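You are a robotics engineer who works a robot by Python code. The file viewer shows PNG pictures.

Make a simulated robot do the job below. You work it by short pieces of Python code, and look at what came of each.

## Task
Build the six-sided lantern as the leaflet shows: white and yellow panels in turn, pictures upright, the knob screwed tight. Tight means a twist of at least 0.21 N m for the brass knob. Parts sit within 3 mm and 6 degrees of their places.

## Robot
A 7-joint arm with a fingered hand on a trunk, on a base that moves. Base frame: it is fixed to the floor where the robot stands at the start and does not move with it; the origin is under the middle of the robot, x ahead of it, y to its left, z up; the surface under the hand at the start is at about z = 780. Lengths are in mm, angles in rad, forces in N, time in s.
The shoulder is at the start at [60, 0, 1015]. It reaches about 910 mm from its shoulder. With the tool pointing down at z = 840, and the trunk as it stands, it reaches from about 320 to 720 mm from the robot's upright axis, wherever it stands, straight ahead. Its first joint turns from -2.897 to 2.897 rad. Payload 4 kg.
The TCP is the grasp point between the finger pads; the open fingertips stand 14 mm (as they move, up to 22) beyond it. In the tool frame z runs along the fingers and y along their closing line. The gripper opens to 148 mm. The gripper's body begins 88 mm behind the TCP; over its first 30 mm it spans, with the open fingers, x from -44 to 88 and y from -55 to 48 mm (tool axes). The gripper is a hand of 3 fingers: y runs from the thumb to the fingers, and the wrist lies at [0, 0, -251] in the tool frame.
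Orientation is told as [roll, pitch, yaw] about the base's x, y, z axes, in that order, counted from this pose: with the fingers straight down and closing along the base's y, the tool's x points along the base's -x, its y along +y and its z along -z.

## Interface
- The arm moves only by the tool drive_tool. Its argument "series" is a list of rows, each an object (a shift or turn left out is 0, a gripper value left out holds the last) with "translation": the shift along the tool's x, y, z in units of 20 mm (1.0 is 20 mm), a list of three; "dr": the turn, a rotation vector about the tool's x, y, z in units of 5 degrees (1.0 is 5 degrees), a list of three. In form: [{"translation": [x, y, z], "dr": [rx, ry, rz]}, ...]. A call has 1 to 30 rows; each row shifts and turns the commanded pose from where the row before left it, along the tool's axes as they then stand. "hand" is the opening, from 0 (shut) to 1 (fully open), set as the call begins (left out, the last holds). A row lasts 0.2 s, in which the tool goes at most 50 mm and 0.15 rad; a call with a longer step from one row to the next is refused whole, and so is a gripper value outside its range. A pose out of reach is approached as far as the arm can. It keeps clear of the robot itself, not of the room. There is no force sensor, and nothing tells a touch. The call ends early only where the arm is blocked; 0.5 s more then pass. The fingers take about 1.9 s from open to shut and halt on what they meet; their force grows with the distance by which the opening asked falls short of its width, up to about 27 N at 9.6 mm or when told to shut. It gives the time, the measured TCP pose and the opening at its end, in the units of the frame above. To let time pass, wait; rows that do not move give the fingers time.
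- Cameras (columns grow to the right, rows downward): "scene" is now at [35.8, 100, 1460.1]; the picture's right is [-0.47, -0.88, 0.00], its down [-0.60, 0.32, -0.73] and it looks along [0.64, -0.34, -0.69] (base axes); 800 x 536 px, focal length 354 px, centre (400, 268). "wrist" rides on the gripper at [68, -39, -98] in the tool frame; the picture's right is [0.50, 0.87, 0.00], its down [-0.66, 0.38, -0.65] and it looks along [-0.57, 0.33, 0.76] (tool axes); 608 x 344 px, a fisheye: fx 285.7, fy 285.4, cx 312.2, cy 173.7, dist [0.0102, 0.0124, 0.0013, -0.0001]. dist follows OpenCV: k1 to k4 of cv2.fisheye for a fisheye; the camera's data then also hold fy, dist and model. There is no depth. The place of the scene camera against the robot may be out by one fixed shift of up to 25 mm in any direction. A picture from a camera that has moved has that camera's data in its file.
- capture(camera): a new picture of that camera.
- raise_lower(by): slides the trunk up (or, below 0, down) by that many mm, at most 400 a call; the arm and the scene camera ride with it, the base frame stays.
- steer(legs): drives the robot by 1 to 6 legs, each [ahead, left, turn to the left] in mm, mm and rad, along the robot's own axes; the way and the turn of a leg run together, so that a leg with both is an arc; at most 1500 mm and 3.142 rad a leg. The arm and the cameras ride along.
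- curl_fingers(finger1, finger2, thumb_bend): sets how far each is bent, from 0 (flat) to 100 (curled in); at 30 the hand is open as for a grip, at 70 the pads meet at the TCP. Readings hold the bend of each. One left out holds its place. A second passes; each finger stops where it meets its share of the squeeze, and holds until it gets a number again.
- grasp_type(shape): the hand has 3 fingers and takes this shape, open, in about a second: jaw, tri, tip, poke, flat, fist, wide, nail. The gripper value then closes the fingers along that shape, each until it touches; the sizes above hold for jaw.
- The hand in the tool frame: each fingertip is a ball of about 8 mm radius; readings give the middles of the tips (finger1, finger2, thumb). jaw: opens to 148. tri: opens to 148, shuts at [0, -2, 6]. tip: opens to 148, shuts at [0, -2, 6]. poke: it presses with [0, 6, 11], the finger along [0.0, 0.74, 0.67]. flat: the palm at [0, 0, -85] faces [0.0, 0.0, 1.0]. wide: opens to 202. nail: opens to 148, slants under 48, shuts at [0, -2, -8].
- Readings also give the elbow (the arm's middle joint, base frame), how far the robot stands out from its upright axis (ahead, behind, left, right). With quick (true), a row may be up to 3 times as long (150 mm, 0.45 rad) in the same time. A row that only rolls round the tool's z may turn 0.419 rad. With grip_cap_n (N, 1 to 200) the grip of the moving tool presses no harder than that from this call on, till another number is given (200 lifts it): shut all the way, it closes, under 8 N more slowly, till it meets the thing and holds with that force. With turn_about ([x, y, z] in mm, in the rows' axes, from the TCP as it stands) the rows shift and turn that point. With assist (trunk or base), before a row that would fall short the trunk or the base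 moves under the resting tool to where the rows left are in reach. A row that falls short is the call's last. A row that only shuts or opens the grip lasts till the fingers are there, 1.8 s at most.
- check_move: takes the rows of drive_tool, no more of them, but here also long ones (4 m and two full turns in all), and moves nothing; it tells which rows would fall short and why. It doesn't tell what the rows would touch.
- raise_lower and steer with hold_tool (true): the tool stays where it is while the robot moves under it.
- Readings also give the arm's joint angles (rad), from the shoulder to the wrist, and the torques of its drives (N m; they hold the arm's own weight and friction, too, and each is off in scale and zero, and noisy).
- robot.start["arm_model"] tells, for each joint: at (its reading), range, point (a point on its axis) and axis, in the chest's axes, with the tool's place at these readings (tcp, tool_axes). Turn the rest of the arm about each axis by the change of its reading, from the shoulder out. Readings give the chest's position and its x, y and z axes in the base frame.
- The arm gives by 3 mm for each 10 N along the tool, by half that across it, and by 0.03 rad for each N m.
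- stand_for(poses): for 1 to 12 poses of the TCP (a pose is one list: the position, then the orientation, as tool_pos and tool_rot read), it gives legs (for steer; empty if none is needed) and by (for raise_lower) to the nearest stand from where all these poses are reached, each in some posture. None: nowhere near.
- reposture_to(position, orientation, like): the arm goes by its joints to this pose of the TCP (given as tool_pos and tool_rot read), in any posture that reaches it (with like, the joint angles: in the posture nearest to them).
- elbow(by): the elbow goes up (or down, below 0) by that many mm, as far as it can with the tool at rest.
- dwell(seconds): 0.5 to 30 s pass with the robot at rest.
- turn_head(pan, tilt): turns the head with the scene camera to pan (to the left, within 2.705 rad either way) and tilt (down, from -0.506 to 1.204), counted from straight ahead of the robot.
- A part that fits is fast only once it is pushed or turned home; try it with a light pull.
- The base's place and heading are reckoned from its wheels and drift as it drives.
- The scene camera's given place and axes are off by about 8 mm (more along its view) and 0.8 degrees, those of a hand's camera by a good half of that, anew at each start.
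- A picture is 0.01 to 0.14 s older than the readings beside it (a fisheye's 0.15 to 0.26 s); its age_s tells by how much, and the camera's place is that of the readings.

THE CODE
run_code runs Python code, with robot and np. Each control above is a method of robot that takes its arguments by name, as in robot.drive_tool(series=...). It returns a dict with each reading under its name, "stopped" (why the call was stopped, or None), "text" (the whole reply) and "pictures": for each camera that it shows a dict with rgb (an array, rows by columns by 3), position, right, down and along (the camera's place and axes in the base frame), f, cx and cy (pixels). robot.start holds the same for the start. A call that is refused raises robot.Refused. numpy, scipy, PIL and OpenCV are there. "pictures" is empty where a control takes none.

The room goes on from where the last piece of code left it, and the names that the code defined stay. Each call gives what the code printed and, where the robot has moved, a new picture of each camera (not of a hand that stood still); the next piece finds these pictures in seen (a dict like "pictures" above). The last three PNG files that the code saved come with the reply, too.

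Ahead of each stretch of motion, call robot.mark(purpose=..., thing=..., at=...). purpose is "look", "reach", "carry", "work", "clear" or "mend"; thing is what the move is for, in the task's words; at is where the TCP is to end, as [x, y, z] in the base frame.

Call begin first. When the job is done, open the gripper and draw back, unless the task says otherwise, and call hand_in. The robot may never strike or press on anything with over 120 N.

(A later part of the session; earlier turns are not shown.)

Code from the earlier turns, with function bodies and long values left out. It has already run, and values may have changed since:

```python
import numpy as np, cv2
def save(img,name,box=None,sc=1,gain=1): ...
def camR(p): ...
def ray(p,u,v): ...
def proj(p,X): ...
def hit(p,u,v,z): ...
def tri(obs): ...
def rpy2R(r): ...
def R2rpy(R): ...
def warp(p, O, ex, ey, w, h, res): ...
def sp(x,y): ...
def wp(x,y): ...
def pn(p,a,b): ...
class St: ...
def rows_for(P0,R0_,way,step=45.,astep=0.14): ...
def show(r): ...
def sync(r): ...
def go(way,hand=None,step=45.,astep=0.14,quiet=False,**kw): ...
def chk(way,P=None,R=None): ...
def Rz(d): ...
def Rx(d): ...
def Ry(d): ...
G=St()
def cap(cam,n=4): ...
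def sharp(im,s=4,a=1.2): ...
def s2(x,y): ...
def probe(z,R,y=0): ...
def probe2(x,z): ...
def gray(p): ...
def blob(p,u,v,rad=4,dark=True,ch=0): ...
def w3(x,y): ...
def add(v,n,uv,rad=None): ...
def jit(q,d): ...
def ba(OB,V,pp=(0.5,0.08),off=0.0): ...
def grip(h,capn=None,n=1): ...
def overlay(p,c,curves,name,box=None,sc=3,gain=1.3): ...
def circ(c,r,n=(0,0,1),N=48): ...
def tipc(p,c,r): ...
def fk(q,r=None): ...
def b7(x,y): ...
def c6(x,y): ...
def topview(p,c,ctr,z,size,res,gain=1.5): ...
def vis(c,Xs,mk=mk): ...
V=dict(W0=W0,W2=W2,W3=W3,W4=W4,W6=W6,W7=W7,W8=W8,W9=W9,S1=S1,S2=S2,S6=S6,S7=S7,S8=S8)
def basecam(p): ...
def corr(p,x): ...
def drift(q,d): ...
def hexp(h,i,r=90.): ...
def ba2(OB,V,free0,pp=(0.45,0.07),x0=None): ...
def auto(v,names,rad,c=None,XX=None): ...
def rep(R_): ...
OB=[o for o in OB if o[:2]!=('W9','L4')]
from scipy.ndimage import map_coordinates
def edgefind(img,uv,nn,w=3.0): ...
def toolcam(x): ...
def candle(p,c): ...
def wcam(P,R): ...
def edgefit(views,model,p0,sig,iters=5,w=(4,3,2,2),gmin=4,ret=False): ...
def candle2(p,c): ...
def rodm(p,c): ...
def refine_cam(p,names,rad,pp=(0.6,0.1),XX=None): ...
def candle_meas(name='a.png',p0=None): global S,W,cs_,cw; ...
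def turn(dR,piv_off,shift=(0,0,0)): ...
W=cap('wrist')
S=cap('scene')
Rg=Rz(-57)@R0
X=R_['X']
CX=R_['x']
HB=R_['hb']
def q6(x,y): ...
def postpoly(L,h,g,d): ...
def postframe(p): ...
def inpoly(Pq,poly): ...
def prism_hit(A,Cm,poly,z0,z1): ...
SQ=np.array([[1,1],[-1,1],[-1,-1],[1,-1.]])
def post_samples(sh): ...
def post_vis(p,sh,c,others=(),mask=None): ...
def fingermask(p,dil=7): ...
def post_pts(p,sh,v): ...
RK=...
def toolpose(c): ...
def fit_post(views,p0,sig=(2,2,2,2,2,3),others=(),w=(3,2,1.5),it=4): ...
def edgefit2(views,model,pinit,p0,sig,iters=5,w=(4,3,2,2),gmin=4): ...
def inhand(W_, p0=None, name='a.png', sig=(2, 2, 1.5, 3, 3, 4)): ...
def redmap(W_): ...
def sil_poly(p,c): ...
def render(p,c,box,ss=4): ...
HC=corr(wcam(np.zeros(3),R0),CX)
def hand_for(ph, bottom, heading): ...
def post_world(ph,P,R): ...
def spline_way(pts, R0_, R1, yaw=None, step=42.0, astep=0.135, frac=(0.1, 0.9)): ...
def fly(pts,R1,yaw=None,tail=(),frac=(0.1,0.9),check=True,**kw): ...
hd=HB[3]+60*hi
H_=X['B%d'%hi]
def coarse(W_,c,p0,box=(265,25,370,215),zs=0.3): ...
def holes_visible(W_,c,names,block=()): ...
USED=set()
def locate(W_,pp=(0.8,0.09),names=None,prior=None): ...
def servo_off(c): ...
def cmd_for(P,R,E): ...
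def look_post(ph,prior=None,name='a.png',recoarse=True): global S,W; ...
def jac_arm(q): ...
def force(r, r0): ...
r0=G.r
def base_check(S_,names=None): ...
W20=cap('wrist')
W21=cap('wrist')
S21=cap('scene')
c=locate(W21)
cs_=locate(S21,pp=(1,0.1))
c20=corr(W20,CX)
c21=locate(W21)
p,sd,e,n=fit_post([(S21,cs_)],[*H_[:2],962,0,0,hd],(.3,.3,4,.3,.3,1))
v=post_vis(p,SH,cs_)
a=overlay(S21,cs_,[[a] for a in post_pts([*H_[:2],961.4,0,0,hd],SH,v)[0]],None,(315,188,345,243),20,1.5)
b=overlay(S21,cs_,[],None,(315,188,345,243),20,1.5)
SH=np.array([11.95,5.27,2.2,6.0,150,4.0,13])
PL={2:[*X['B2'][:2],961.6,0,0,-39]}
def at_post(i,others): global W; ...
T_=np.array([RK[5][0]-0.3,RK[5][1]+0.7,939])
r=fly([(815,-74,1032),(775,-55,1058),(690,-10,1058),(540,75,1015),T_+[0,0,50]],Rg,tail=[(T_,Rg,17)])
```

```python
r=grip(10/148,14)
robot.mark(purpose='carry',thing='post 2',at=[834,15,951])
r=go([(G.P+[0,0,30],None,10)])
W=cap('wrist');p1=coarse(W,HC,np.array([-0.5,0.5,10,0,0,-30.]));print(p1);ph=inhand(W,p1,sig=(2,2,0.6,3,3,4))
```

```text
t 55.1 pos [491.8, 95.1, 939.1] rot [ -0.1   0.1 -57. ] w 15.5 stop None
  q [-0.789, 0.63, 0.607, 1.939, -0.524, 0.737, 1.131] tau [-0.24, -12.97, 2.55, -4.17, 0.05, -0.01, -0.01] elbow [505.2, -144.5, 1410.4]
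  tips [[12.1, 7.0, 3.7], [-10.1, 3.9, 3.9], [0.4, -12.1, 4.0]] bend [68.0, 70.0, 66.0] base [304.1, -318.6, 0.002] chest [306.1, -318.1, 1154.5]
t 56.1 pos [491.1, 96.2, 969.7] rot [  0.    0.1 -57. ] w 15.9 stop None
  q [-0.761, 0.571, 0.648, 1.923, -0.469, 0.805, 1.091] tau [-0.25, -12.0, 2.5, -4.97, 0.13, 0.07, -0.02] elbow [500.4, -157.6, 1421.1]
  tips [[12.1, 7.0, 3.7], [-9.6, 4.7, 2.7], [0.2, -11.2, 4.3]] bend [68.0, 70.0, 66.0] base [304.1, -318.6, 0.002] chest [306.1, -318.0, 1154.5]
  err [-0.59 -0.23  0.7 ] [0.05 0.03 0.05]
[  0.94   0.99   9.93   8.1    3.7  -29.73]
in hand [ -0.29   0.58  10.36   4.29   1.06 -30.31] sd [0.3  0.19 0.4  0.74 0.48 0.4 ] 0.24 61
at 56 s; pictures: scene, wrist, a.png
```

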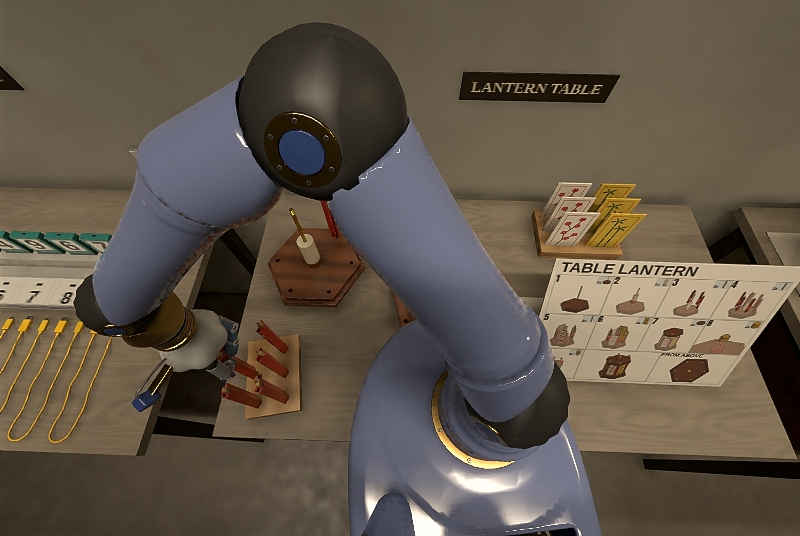

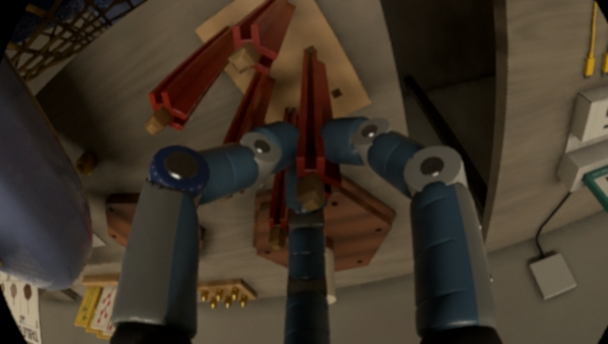

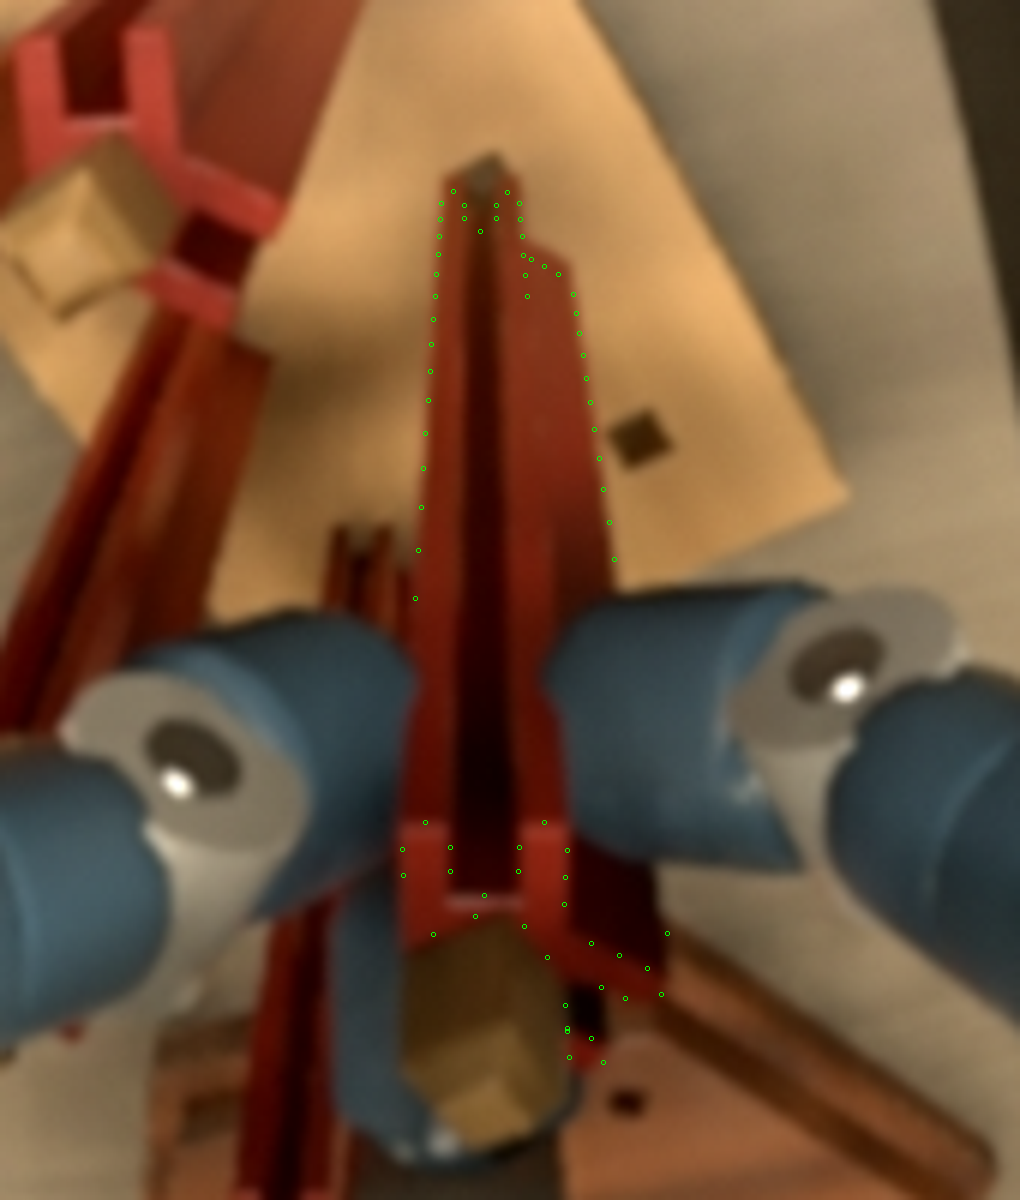

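```python
def score_post(W_,c,p):
    v=post_vis(p,SH,c,(),fingermask(W_));Xl,Tl,k=post_samples(SH);Xs,Ts=post_pts(p,SH,v);k=k[v]
    uv=proj(c,Xs);t=proj(c,Xs+0.1*Ts)-uv;t/=np.linalg.norm(t,axis=1)[:,None];nn=np.stack([-t[:,1],t[:,0]],1)
    im=W_['rgb'];f=lambda Q:np.stack([map_coordinates(im[:,:,j],[Q[:,1],Q[:,0]],order=1) for j in range(3)],1)
    g=np.linalg.norm(f(uv+0.8*nn)-f(uv-0.8*nn),axis=1)
    return sum(np.sqrt(g[k==j]).mean() for j in (0,1,2) if (k==j).any())
def inhand2(W_,ph,wide=True):
    starts=[np.array(ph,float)]
    if wide:
        p1=coarse(W_,HC,ph);p1[2]=ph[2];dv_=np.array([0,0,0,0.866,0.5,0]);starts+=[p1+k*dv_ for k in (-6,-3,0)]
    best=None
    for q in starts:
        try: p,sd,e,n=fit_post([(W_,HC)],q,(2,2,0.6,3,3,4),it=3)
        except Exception as ex: continue
        sc=score_post(W_,HC,p)
        if best is None or sc>best[0]: best=(sc,p,e,n)
    print('  in hand',best[1],'score',round(best[0],1),best[2:]);return best[1]
def look_post(ph,prior=None,name='a.png',recoarse=True):
    global W,S
    W=cap('wrist');W['stand']=2
    ph=inhand2(W,ph,recoarse)
    c=locate(W,prior=prior);Pt,Rt=toolpose(c);pw=post_world(ph,Pt,Rt)
    tip=pw[:3]+np.array([pw[3],pw[4],-150])*162/150
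    print('  post',pw,'tip-hole',tip-H_,'heading err',round((pw[5]-hd+180)%360-180,1))
    v=post_vis(pw,SH,c,mask=fingermask(W))
    overlay(W,c,[[a] for a in post_pts(pw,SH,v)[0]]+[(np.array([H_+Rz(hd)@np.r_[a*4.4,0] for a in list(SQ)+[SQ[0]]]),(0,255,255))],name,(240,10,390,215),5,1.7)
    return ph,c,pw
ph=inhand2(W,np.array([-0.5,0.5,10.3,0,0,-30.]))
hi=3;hd=HB[3]+60*hi;H_=X['B%d'%hi]
P1,R1=hand_for(ph,H_+[0,0,70],hd);print(P1,np.degrees(R2rpy(R1)))
r=fly([(590,104,1010),(710,90,1050),(795,45,1056),P1+[0,0,25]],R1,tail=[(P1,R1,13)],frac=(0.08,0.95))
ph,c,pw=look_post(ph)
```

```text
in hand [ -0.52   0.35  10.56   1.96  -0.37 -31.13] score 14.5 (0.22, 66)
[ 833.73   15.53 1020.82] [ 0.14  0.75 53.41]
t 60.2 pos [832.4, 12.9, 1020.8] rot [ 0.2  0.5 53.5] w 15.0 stop None
  q [-0.113, 1.005, 1.021, 1.196, -0.824, 1.363, -1.443] tau [0.09, -16.83, 4.99, -4.21, -0.01, -0.06, 0.03] elbow [653.5, -251.2, 1319.9]
  tips [[13.3, 8.1, 5.0], [-8.6, 6.0, 3.7], [0.2, -11.2, 4.3]] bend [67.0, 69.0, 67.0] base [304.1, -318.6, 0.002] chest [306.0, -318.1, 1154.0]
  err [-1.33 -2.63 -0.02] [ 0.2  -0.11  0.11]
  in hand [ -1.41   2.14  10.46   7.04  -4.98 -26.8 ] score 16.1 (0.26, 66)
  holes ['B4'] d [-0.39 -1.41 -0.25 -0.07  0.02  0.02] res 0.07
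  post [ 828.9    12.25 1031.95    6.96    1.83   26.83] tip-hole [ 3.18 -1.19 58.58] heading err 4.5
at 60 s; pictures: scene, wrist, a.png
```

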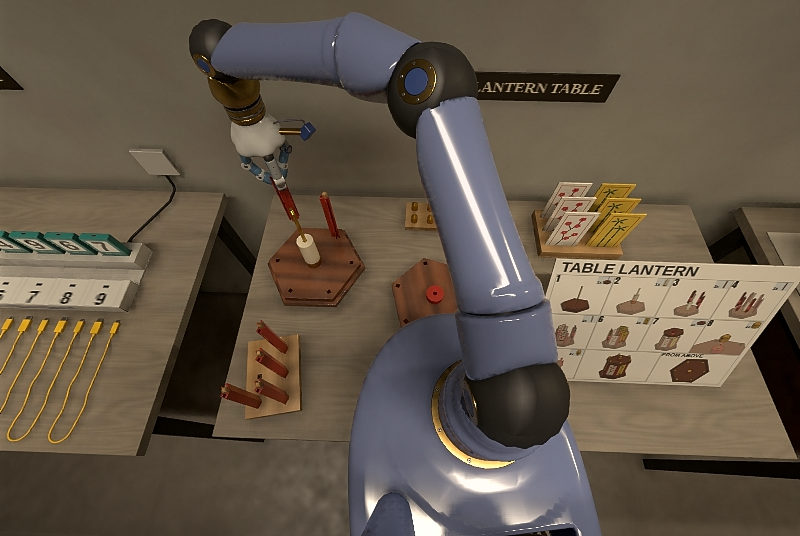

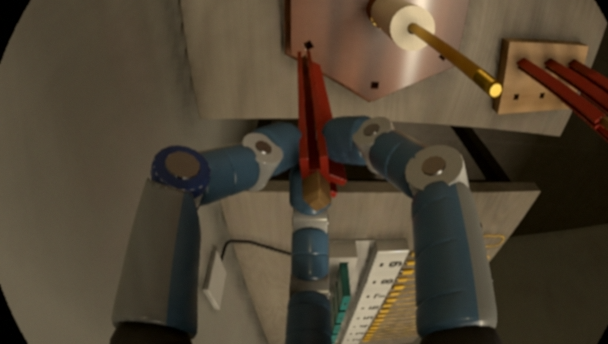

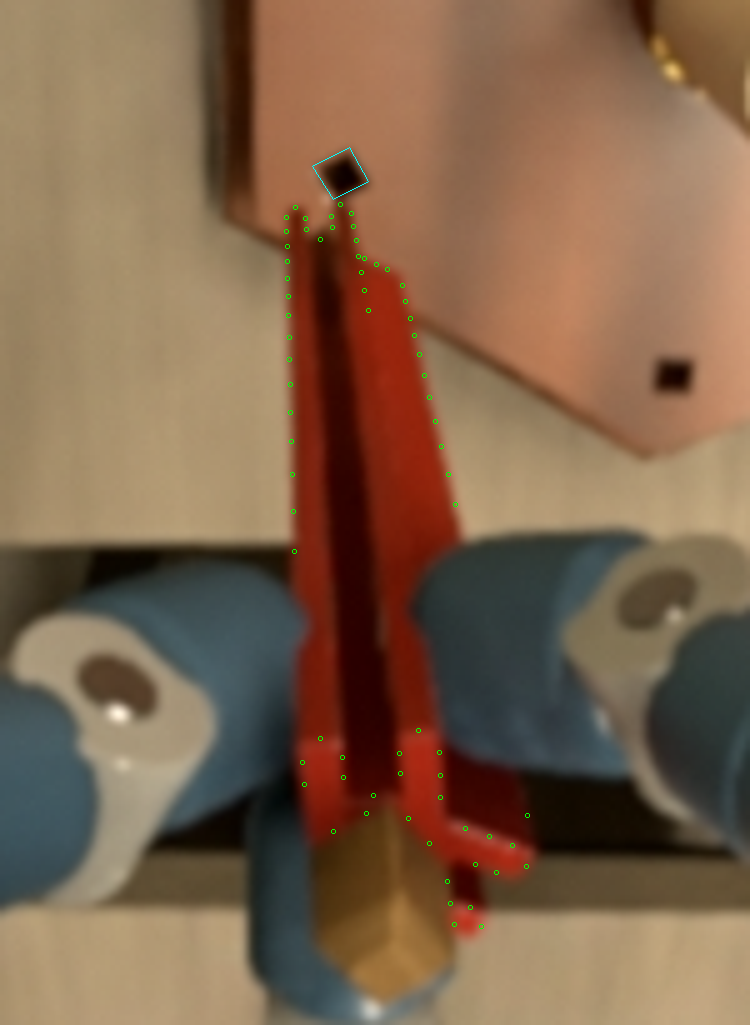

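```python
V['Wa']=W;auto('Wa',['B3','B4'],5)
def approach(ph,c,h=22):
    E=servo_off(c)
    Pa,Ra=cmd_for(*hand_for(ph,H_+[0,0,46],hd),E);Pb,Rb=cmd_for(*hand_for(ph,H_+[0,0,h],hd),E)
    r=go([(Pa,Ra,12),(Pb,Rb,12)],astep=0.08)
    return look_post(ph,c['d']*0.7)
ph,c,pw=approach(ph,c)
```

```text
t 61.7 pos [837.1, 17.6, 973.4] rot [ 1.9  2.9 49.2] w 15.2 stop None
  q [-0.155, 1.1, 0.962, 1.134, -0.819, 1.34, -1.398] tau [0.17, -18.33, 5.27, -3.92, 0.07, -0.02, 0.03] elbow [668.0, -239.8, 1288.8]
  tips [[12.4, 8.0, 3.1], [-10.2, 5.9, 4.9], [0.4, -10.1, 4.4]] bend [67.0, 69.0, 67.0] base [304.1, -318.6, 0.002] chest [306.1, -318.2, 1154.0]
  err [-0.44 -0.81  1.26] [0.03 0.09 0.23]
  in hand [ -0.49   2.32  10.23   1.62  -4.18 -27.82] score 15.8 (0.25, 70)
  holes ['B4', 'B5'] d [ 0.03 -1.7  -0.78 -0.1  -0.01  0.01] res 0.09
  post [835.06  17.22 983.32  -4.63  -3.94  21.33] tip-hole [-3.18 -2.45  9.94] heading err -0.9
at 62 s; pictures: scene, wrist, a.png
```

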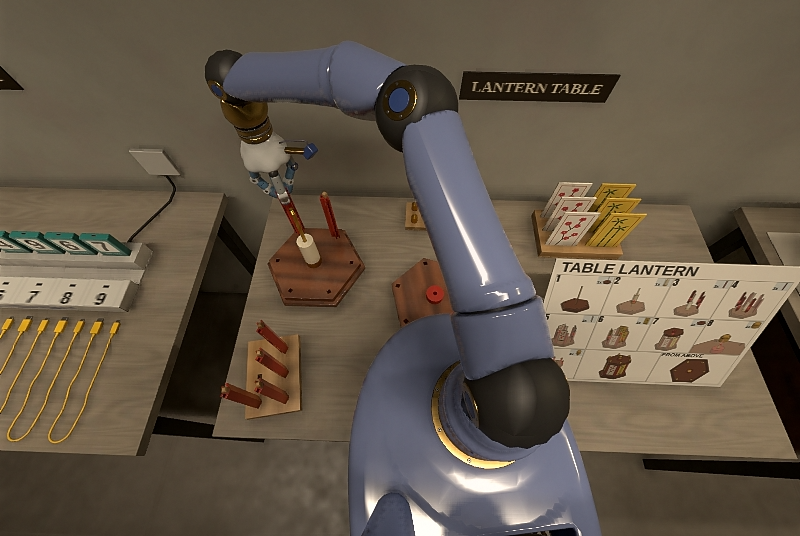

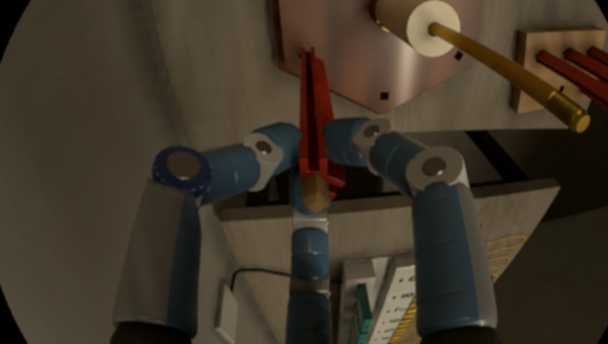

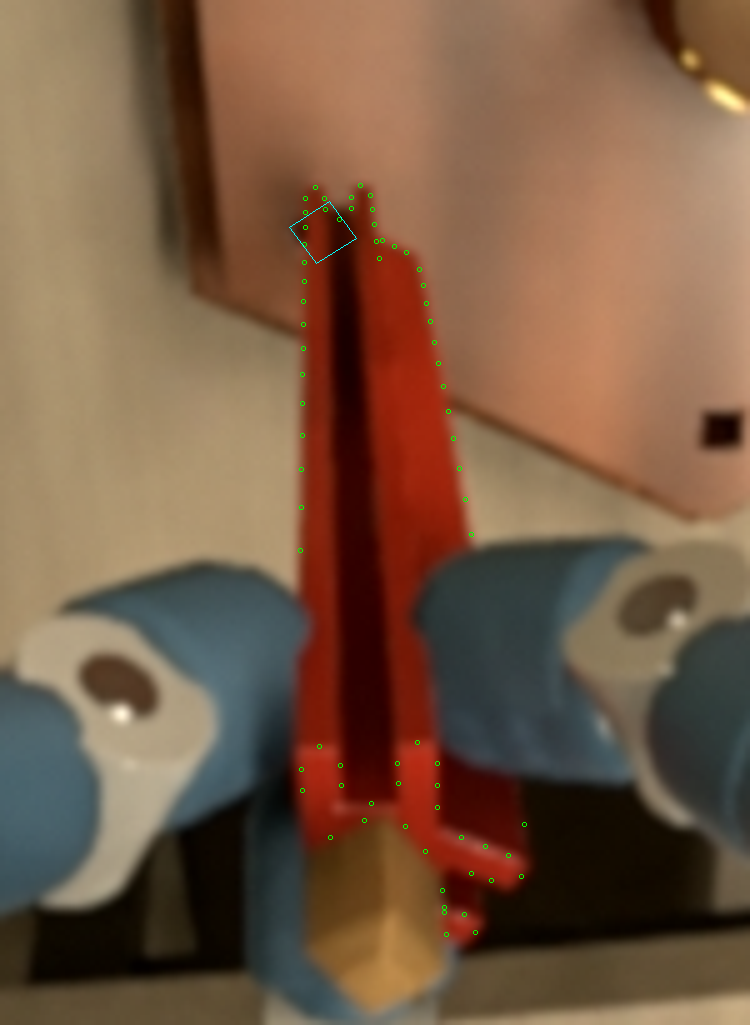

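```python
W_=cap('wrist');ph2=inhand2(W_,ph,False)
E=servo_off(c)
Pb,Rb=cmd_for(*hand_for(ph2,H_+[0,0,15.5],hd),E)
r=go([(Pb,Rb,4)],astep=0.08)
ph,c,pw=look_post(ph2,c['d']*0.7)
```

```text
in hand [ -0.45   2.35  10.2    1.58  -4.18 -27.8 ] score 15.6 (0.24, 70)
t 62.6 pos [836.0, 16.6, 965.4] rot [ 1.7  0.8 49.7] w 15.7 stop None
  q [-0.127, 1.082, 0.963, 1.21, -0.834, 1.267, -1.379] tau [-0.3, -17.29, 5.5, -4.39, 0.11, 0.11, -0.04] elbow [666.7, -249.6, 1293.1]
  tips [[12.4, 8.0, 3.1], [-8.8, 6.2, 3.8], [0.2, -11.0, 4.0]] bend [67.0, 69.0, 67.0] base [304.1, -318.6, 0.002] chest [306.2, -318.1, 1154.0]
  err [-0.05 -0.26 -0.35] [-0.06  0.27 -0.16]
  in hand [ -0.33   2.38  10.23   0.91  -5.52 -28.02] score 15.4 (0.24, 66)
  holes ['B5'] d [-1.62 -2.36 -0.39 -0.1   0.05  0.04] res 0.06
  post [832.54  15.19 975.85   0.07  -2.    21.68] tip-hole [-0.62 -2.38  2.47] heading err -0.6
at 63 s; pictures: scene, wrist, a.png
```

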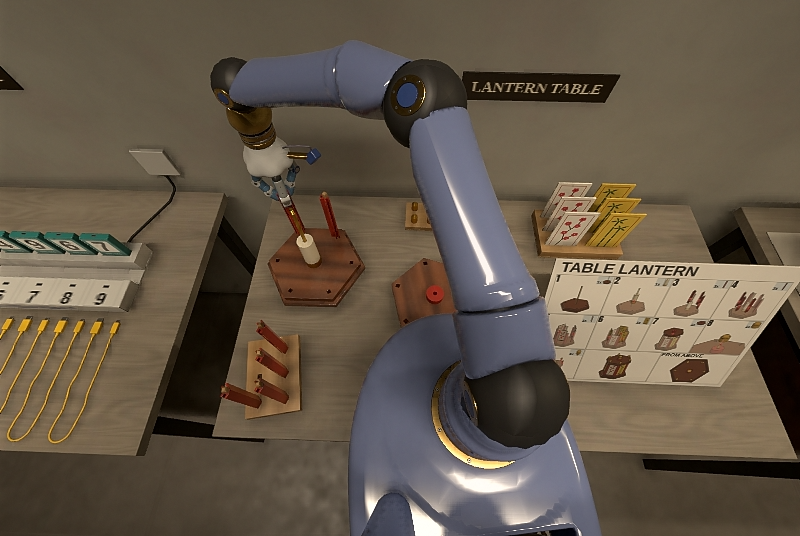

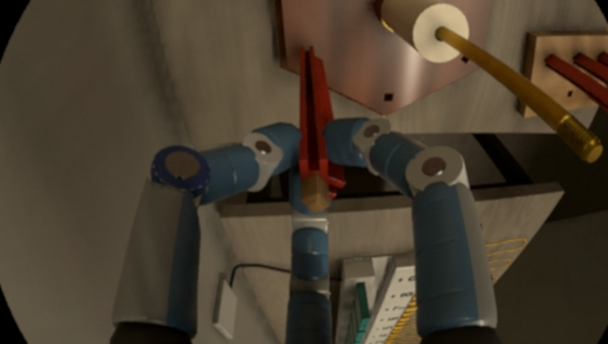

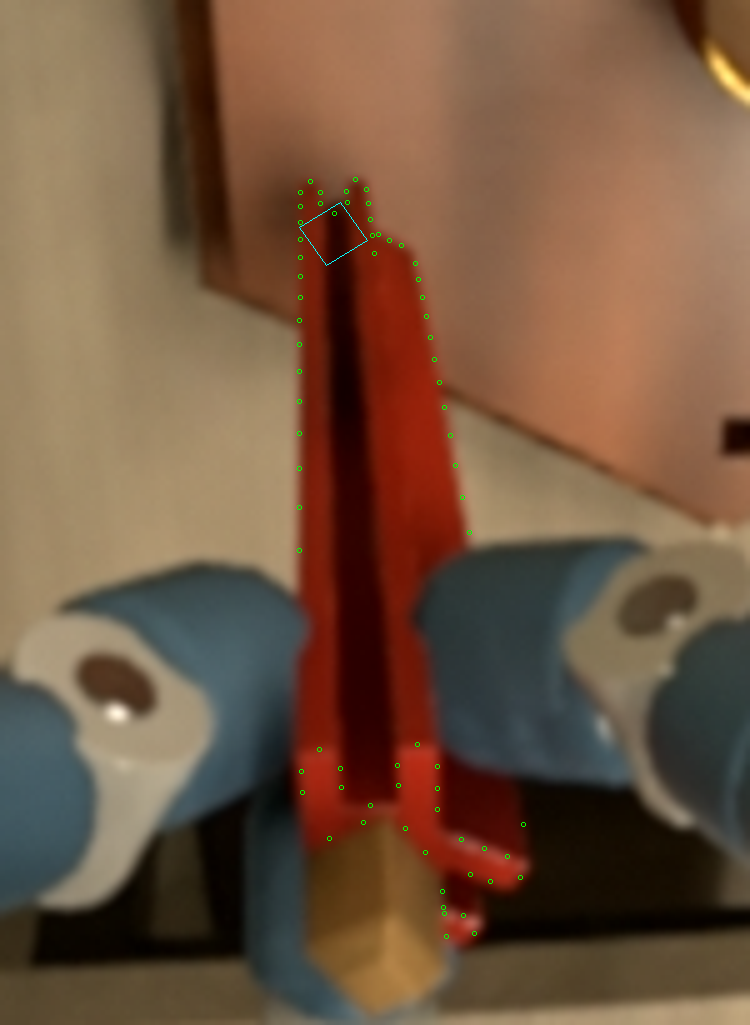

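```python
def holes_visible(W_,c,names,block=()):
    im=cv2.GaussianBlur(np.asarray(W_['rgb'],np.float32),(0,0),1);m=cv2.dilate((im[...,2]>im[...,0]*0.92).astype(np.uint8),np.ones((5,5),np.uint8))>0
    out=[];g=np.asarray(W_['rgb'],np.float32)
    rodp=proj(c,np.linspace([HB[0],HB[1],905],[HB[0],HB[1],1021],60));rodw=3.6*c['f']/np.linalg.norm(np.linspace([HB[0],HB[1],905],[HB[0],HB[1],1021],60)-c['position'],axis=1)
    for n in names:
        u,v=proj(c,X[n]);Hh,Ww=m.shape
        if not(10<u<Ww-10 and 8<v<Hh-10) or m[int(v),int(u)]: continue
        if 'dist' in c and np.hypot(u-312,v-174)>290: continue
        rp=5.5*c['f']/np.linalg.norm(X[n]-c['position']);rad=int(np.ceil(rp))+1
        if (np.hypot(rodp[:,0]-u,rodp[:,1]-v)-rodw).min()<rp*0.9: continue
        try: u2,v2=blob(W_,u,v,rad+1);u2,v2=blob(W_,u2,v2,rad)
        except Exception: continue
        if not np.isfinite(u2) or np.hypot(u2-u,v2-v)>4.5 or not(rad<v2<Hh-rad-2): continue
        t=np.linspace(0,2*np.pi,20)[:-1];ring=np.stack([map_coordinates(g[...,k],[v2+(rad)*np.sin(t),u2+(rad)*np.cos(t)],order=1) for k in range(3)],1)
        ctr=g[int(round(v2)),int(round(u2)),0];gr=ring[:,1]/ring[:,0];md=np.median(ring[:,0])
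        if ctr<0.62*md and ring[:,0].min()>0.6*md and gr.min()>0.4 and gr.max()<0.86: out.append((n,u2,v2))
    return out
c=locate(W);Pt,Rt=toolpose(c);pw=post_world(ph,Pt,Rt);tip=pw[:3]+np.array([pw[3],pw[4],-150])*162/150;print(pw,tip-H_)
```

```text
holes ['B4', 'B5'] d [-0.62 -2.72  1.09 -0.02  0.04  0.08] res 0.56
[833.51  14.97 977.45   0.09  -1.78  21.72] [ 0.37 -2.38  4.07]
at 63 s; pictures: none, as the robot has not moved
```

```python
def insert(ph,c,h0=14.5,h1=4):
    global r0
    r0=G.r;E=servo_off(c)
    Pa,Ra=cmd_for(*hand_for(ph,H_+[0,0,h0],hd),E);Pb,Rb=cmd_for(*hand_for(ph,H_+[0,0,h1],hd),E)
    r=go([(Pa,Ra,6),(Pb,Rb,3.6)],astep=0.08);F=force(r,r0);print('  F',F)
    return look_post(ph,c['d']*0.7,recoarse=F[2]>3)+(F,)
ph,c,pw,F=insert(ph,c)
```

```text
t 63.9 pos [834.6, 18.3, 954.1] rot [ 2.   0.1 50.5] w 15.7 stop None
  q [-0.119, 1.096, 0.96, 1.23, -0.843, 1.23, -1.386] tau [-0.08, -18.06, 5.54, -3.93, 0.13, 0.0, -0.02] elbow [666.0, -249.4, 1290.7]
  tips [[12.4, 8.0, 3.1], [-8.8, 6.2, 3.8], [0.2, -11.0, 4.0]] bend [67.0, 69.0, 67.0] base [304.1, -318.6, 0.002] chest [306.2, -318.2, 1154.0]
  err [-1.18  0.85  0.43] [0.   0.05 0.08]
  F [ 2.47  2.37 -2.52]
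  in hand [ -0.16   2.51  10.12   0.36  -6.39 -27.96] score 15.3 (0.21, 68)
  holes ['B4'] d [-0.31 -2.25  0.54 -0.04  0.02  0.06] res 0.03
  post [832.82  16.46 965.14   0.88  -0.81  22.65] tip-hole [ 0.54  0.17 -8.24] heading err 0.4
at 64 s; pictures: scene, wrist, a.png
```

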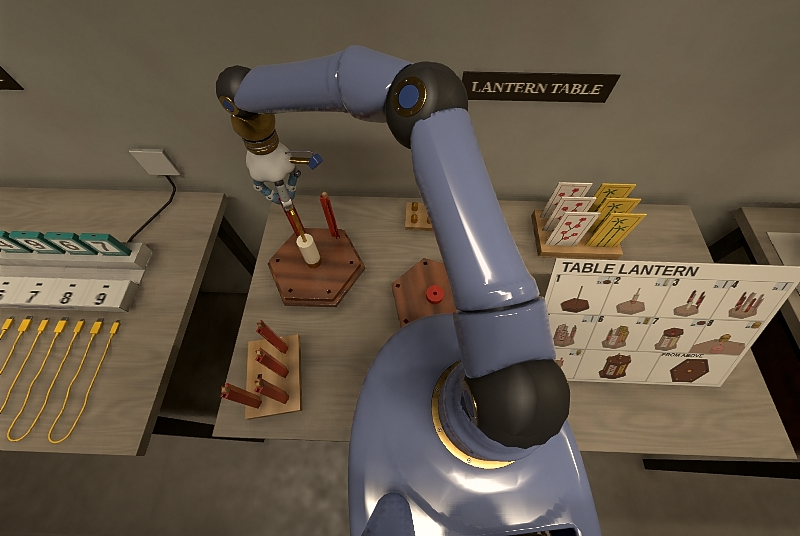

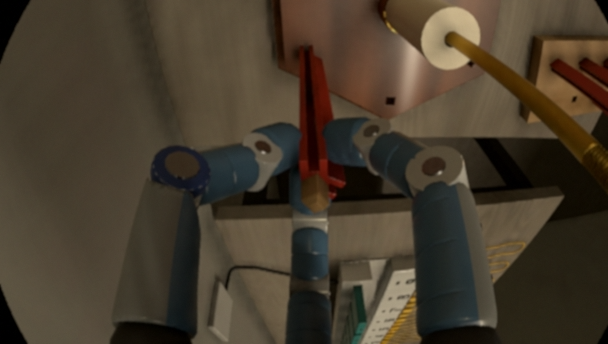

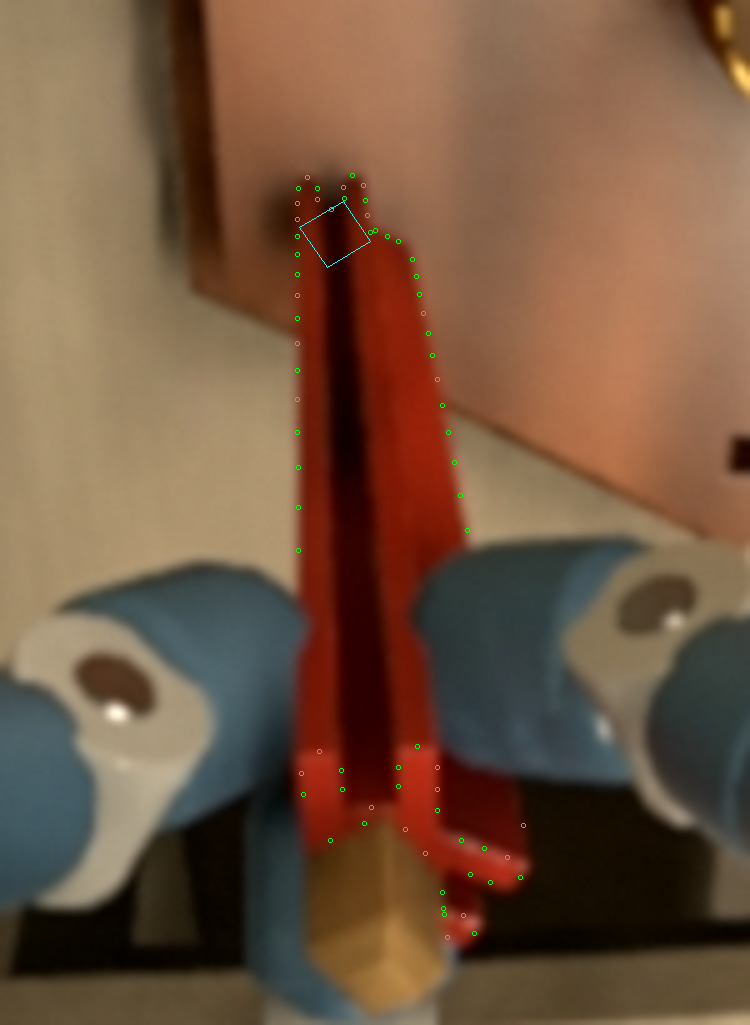

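```python
def seat(name,hi):
    global ph,c,pw
    robot.mark(purpose='work',thing=name,at=[float(G.P[0]),float(G.P[1]),float(G.P[2]-4)])
    rr=G.r;dz=pw[2]-961.4
    r=go([(G.P+[0,0,-dz-3.5],None,3.8)],quiet=True);F=force(r,rr);print('  seat F',F,'z err',r['tool_pos'][2]-G.P[2])
    ph,c,pw=look_post(ph,c['d']*0.7,'b.png',False);return F
def release(name,hi,others=()):
    global W
    robot.mark(purpose='clear',thing=name,at=[float(G.P[0]),float(G.P[1]),1040.])
    USED.add('B%d'%hi);grip(0.25,None,1)
    W=cap('wrist');W['stand']=2;c=locate(W)
    p,sd,e,n=fit_post([(W,c)],[*H_[:2],961.6,0,0,hd],(2,2,2,2,2,3));print('  stands',p,'vs hole',H_,hd,e,n);PL[hi]=[*H_[:2],961.6,0,0,p[5]]
    overlay(W,c,[[a] for a in post_pts(p,SH,c['vis1'])[0]],'c.png',(240,10,390,235),4,1.7)
F=seat('post 2',3)
if F[2]>2 and pw[2]<964:
    release('post 2',3)
    robot.mark(purpose='reach',thing='post 3',at=[440,93,939])
    T_=np.array([RK[4][0]-0.3,RK[4][1]+0.9,939])
    r=fly([G.P+[0,0,45],(815,35,1030),(745,75,1050),(560,95,1020),T_+[0,0,50]],Rg,tail=[(T_,Rg,17)],frac=(0.17,0.95))
    off=at_post(4,[2,3,1])
```

```text
seat F [-1.99 -2.05 11.35] z err 5.66907033821019
  in hand [  0.1    2.37  11.02  -0.86  -5.72 -27.78] score 15.5 (0.22, 66)
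  holes ['B4'] d [-0.05 -2.19  0.03 -0.07 -0.    0.04] res 0.04
  post [833.73  16.51 962.94  -0.19  -1.06  22.79] tip-hole [  0.28  -0.05 -10.44] heading err 0.5
t 66.1 pos [834.9, 18.0, 947.4] rot [ 2.   0.1 50.5] w 36.8 stop None
  q [-0.122, 1.107, 0.951, 1.23, -0.848, 1.218, -1.386] tau [-0.18, -17.58, 5.39, -4.03, 0.07, 0.0, -0.02] elbow [669.8, -250.6, 1285.0]
  tips [[22.1, 12.6, 6.0], [-22.4, 12.7, 5.9], [0.3, -26.1, 5.2]] bend [60.0, 60.0, 60.0] base [304.1, -318.6, 0.002] chest [305.7, -317.0, 1152.7]
  no holes
  stands [832.38  15.84 960.47   0.63   2.87  21.17] vs hole [833.24  15.42 811.38] 22.278106438563384 0.25 63
t 70.6 pos [438.1, 92.4, 940.0] rot [ -0.3   0.1 -57. ] w 37.5 stop None
  q [-0.887, 0.604, 0.627, 1.995, -0.529, 0.71, 1.269] tau [0.12, -12.65, 2.68, -3.92, 0.07, -0.12, -0.03] elbow [483.4, -134.3, 1414.0]
  tips [[22.1, 12.6, 6.0], [-22.5, 12.3, 5.3], [0.3, -26.1, 5.2]] bend [60.0, 60.0, 60.0] base [304.1, -318.6, 0.002] chest [306.7, -317.0, 1155.1]
  err [-1.64 -1.54  1.  ] [-0.14  0.32 -0.01]
  post - hand [ 2.75 -0.95  8.77] heading -87.43841393208953 0.18 74
at 71 s; pictures: scene, wrist, c.png, b.png
```

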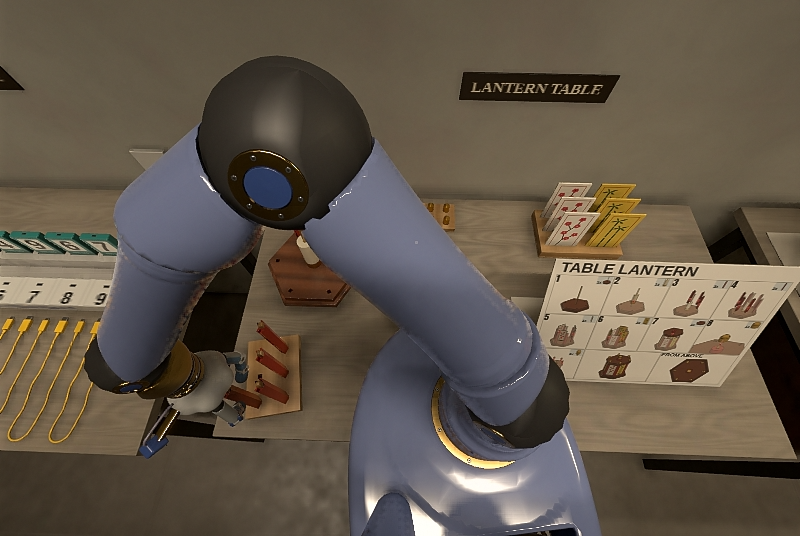

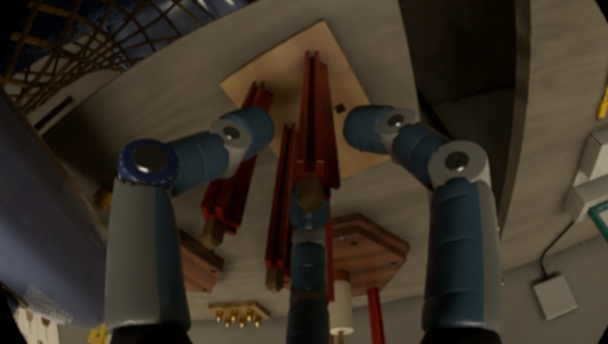

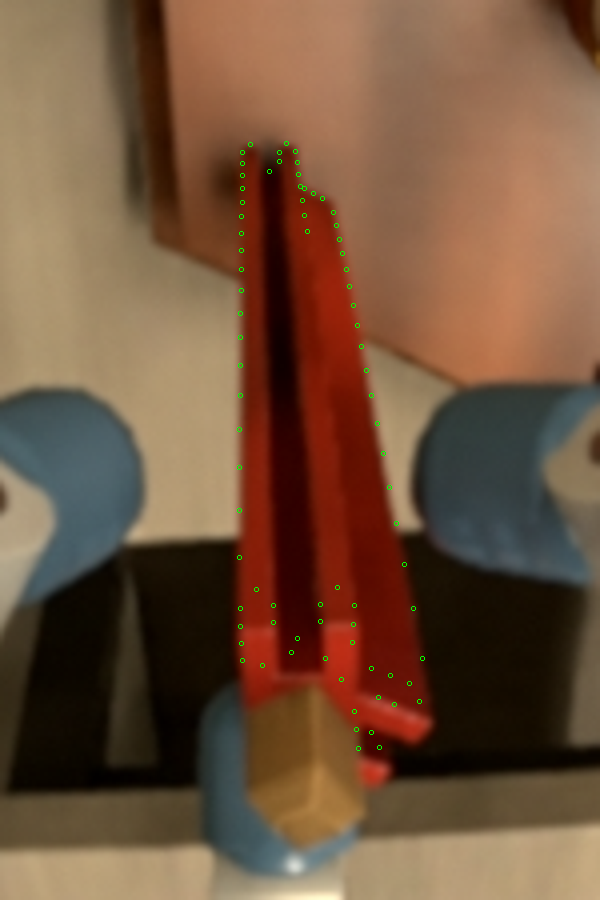

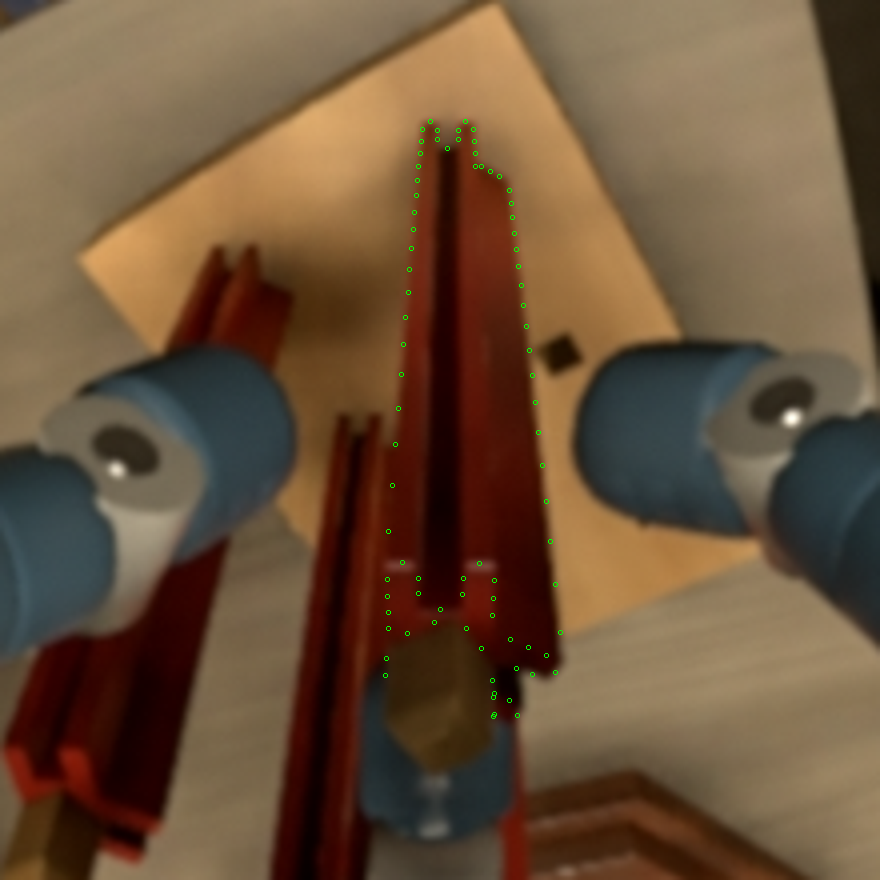

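```python
r=go([(G.P+[2.6,-0.9,-0.5],None)],quiet=True)
r=grip(10/148,200)
robot.mark(purpose='carry',thing='post 3',at=[738,-108,951])
r=go([(G.P+[0,0,32],None,11)])
W=cap('wrist');ph=inhand2(W,np.array([-0.5,0.5,10,0,0,-30.]))
hi=1;hd=HB[3]+60*hi;H_=X['B%d'%hi]
P1,R1=hand_for(ph,H_+[0,0,70],hd);print(P1,np.degrees(R2rpy(R1)))
```

```text
t 72.6 pos [440.5, 92.8, 938.7] rot [ -0.2   0.  -57. ] w 14.9 stop None
  q [-0.88, 0.602, 0.625, 2.0, -0.529, 0.707, 1.262] tau [-0.13, -12.74, 2.5, -4.06, 0.09, 0.07, -0.01] elbow [484.6, -136.5, 1415.7]
  tips [[10.5, 7.3, 5.7], [-10.3, 2.6, 3.5], [-0.2, -10.5, 4.0]] bend [68.0, 70.0, 66.0] base [304.1, -318.6, 0.002] chest [306.7, -316.8, 1155.1]
t 73.7 pos [441.9, 92.0, 971.2] rot [ -0.2   0.1 -57.1] w 13.5 stop None
  q [-0.819, 0.543, 0.698, 1.984, -0.482, 0.787, 1.223] tau [-0.72, -12.18, 2.93, -4.74, 0.17, 0.02, 0.04] elbow [486.2, -158.5, 1429.9]
  tips [[14.3, 6.9, 6.4], [-8.5, 5.8, 3.7], [-0.2, -10.5, 4.0]] bend [66.0, 70.0, 67.0] base [304.1, -318.6, 0.002] chest [306.9, -316.7, 1154.9]
  err [-0.44 -1.04  0.7 ] [-0.05  0.18 -0.07]
  in hand [ -2.92   2.31   9.79  16.58  -6.81 -22.33] score 12.2 (0.17, 57)
[ 736.52 -110.11 1021.23] [  2.6    6.3  -75.25]
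at 74 s; pictures: scene, wrist
```

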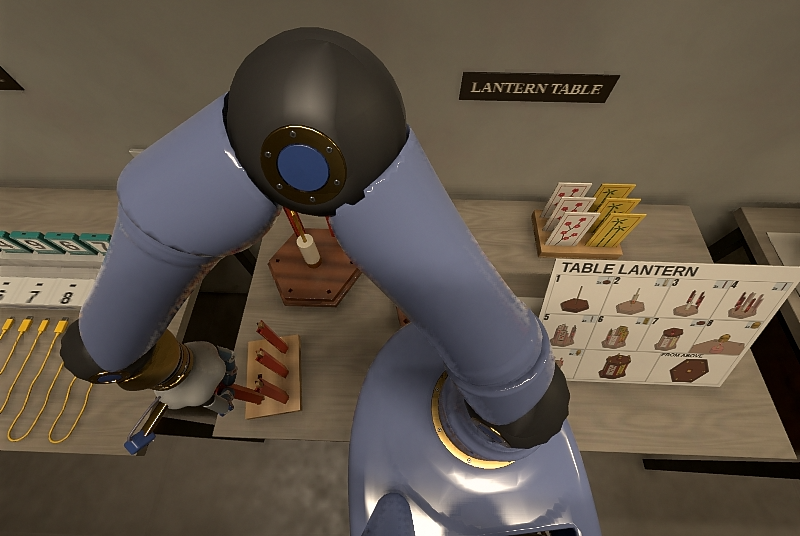

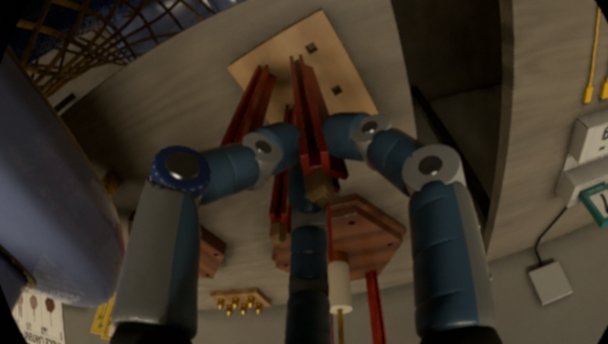

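```python
r=fly([(520,100,1000),(600,80,1030),(665,-30,1050),(715,-98,1052),P1+[0,0,22]],R1,tail=[(P1,R1,12)],frac=(0.0,0.7))
ph,c,pw=look_post(ph)
```

```text
t 76.6 pos [736.6, -110.7, 1022.8] rot [  2.5   6.2 -75.1] w 14.2 stop None
  q [0.082, 0.393, 0.637, 1.977, -0.194, 0.782, 0.389] tau [-0.37, -11.1, 1.81, -5.04, 0.11, -0.19, 0.02] elbow [521.3, -309.8, 1456.4]
  tips [[12.2, 6.7, 5.3], [-9.5, 6.3, 3.6], [-0.2, -12.5, 4.9]] bend [67.0, 69.0, 66.0] base [304.1, -318.6, 0.002] chest [306.6, -317.6, 1154.0]
  err [ 0.08 -0.59  1.57] [-0.14  0.1   0.21]
  in hand [ -0.2    1.18   9.68   2.34  -3.13 -28.54] score 16.2 (0.18, 66)
  holes ['L0', 'L1', 'L4', 'L5'] d [-0.12  0.54  0.52  0.01  0.01 -0.09] res 0.55
  post [ 736.62 -111.11 1033.27   -0.27   14.35 -103.83] tip-hole [-1.53 12.27 59.89] heading err -6.1
at 77 s; pictures: scene, wrist, a.png
```

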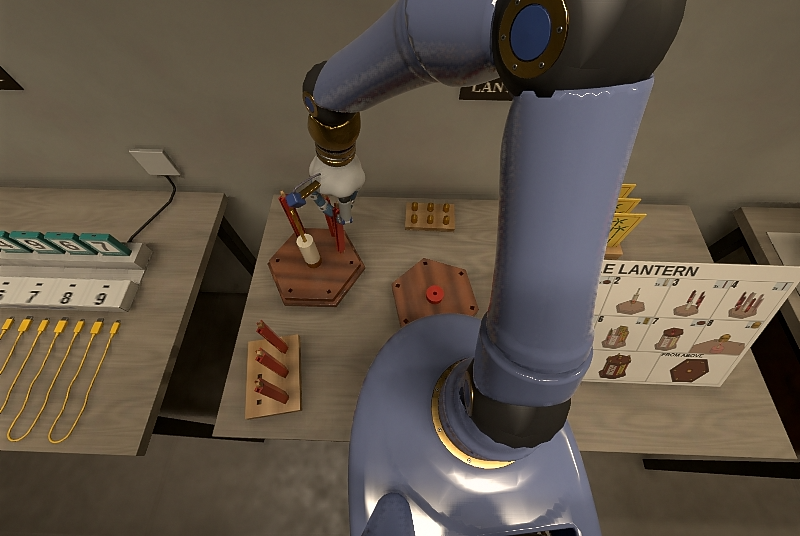

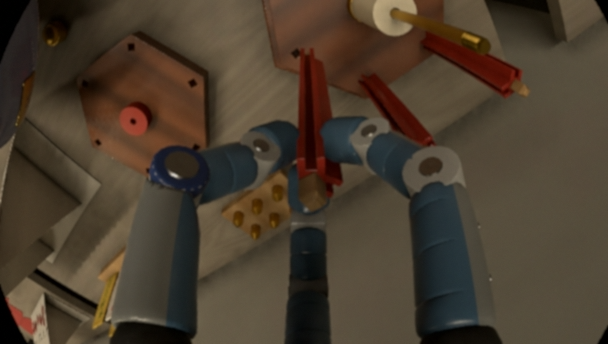

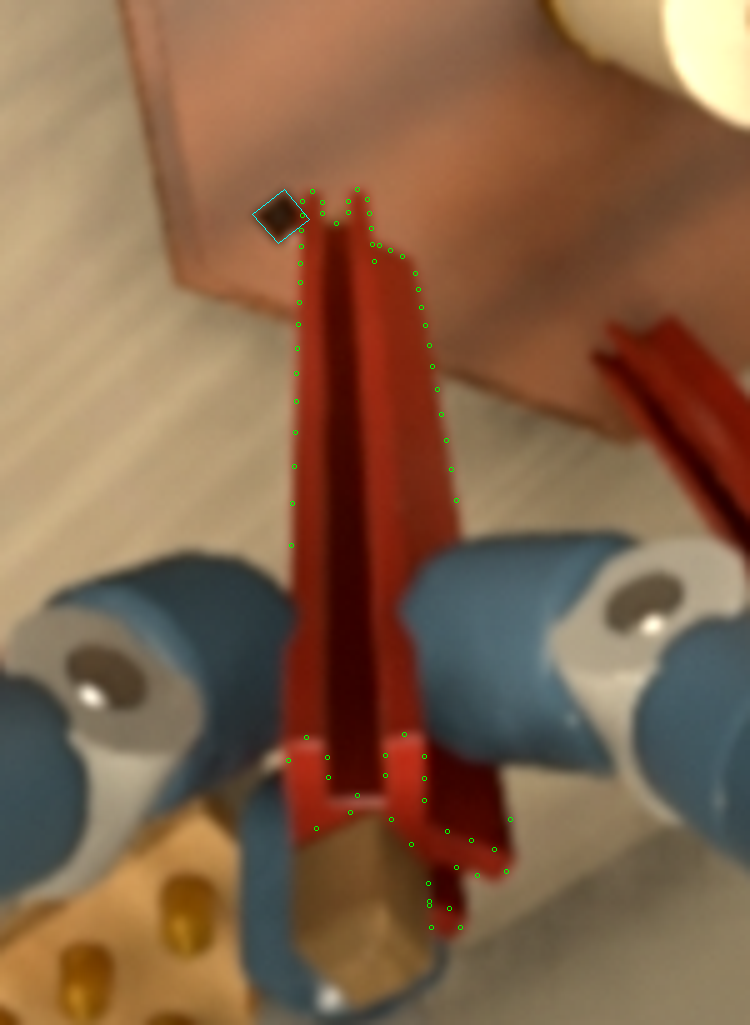

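```python
V['Wb']=W
for n,u,v in W['holes']: OB.append(('Wb',n,u,v))
auto('Wb',['hub'],4)
for k in (2,3): print(k,fit_post([(W,c)],PL[k],(1,1,3,2,2,3)))
ph,c,pw=approach(ph,c,17.5)
```

```text
2 (array([821.96, -73.82, 958.92,   1.19,  -0.22, -40.45]), array([0.89, 0.38, 2.31, 1.25, 0.48, 1.41]), 0.24, 26)
3 (array([833.23,  16.19, 962.65,  -0.44,   0.3 ,  24.98]), array([0.71, 0.38, 0.76, 0.41, 0.31, 0.67]), 0.32, 64)
t 78.3 pos [737.0, -110.0, 965.7] rot [  1.4   1.  -69.4] w 15.2 stop None
  q [-0.056, 0.513, 0.545, 1.983, -0.375, 0.717, 0.466] tau [-0.13, -12.5, 2.15, -4.48, 0.13, -0.09, 0.02] elbow [557.2, -290.2, 1435.2]
  tips [[12.2, 6.7, 5.3], [-9.5, 6.3, 3.6], [0.2, -11.3, 3.9]] bend [68.0, 69.0, 66.0] base [304.1, -318.6, 0.002] chest [306.6, -317.6, 1154.0]
  err [-0.82 -2.08 -1.12] [ 0.04 -0.07 -0.09]
  in hand [  0.41   1.03   9.78   1.21  -2.27 -28.42] score 13.9 (0.2, 69)
  holes ['L1', 'L2', 'L4', 'L5'] d [ 0.24  0.65  0.95  0.   -0.01 -0.02] res 0.28
  post [ 737.   -109.44  977.7     0.91    1.95  -97.81] tip-hole [0.12 0.55 4.32] heading err -0.1
at 78 s; pictures: scene, wrist, a.png
```

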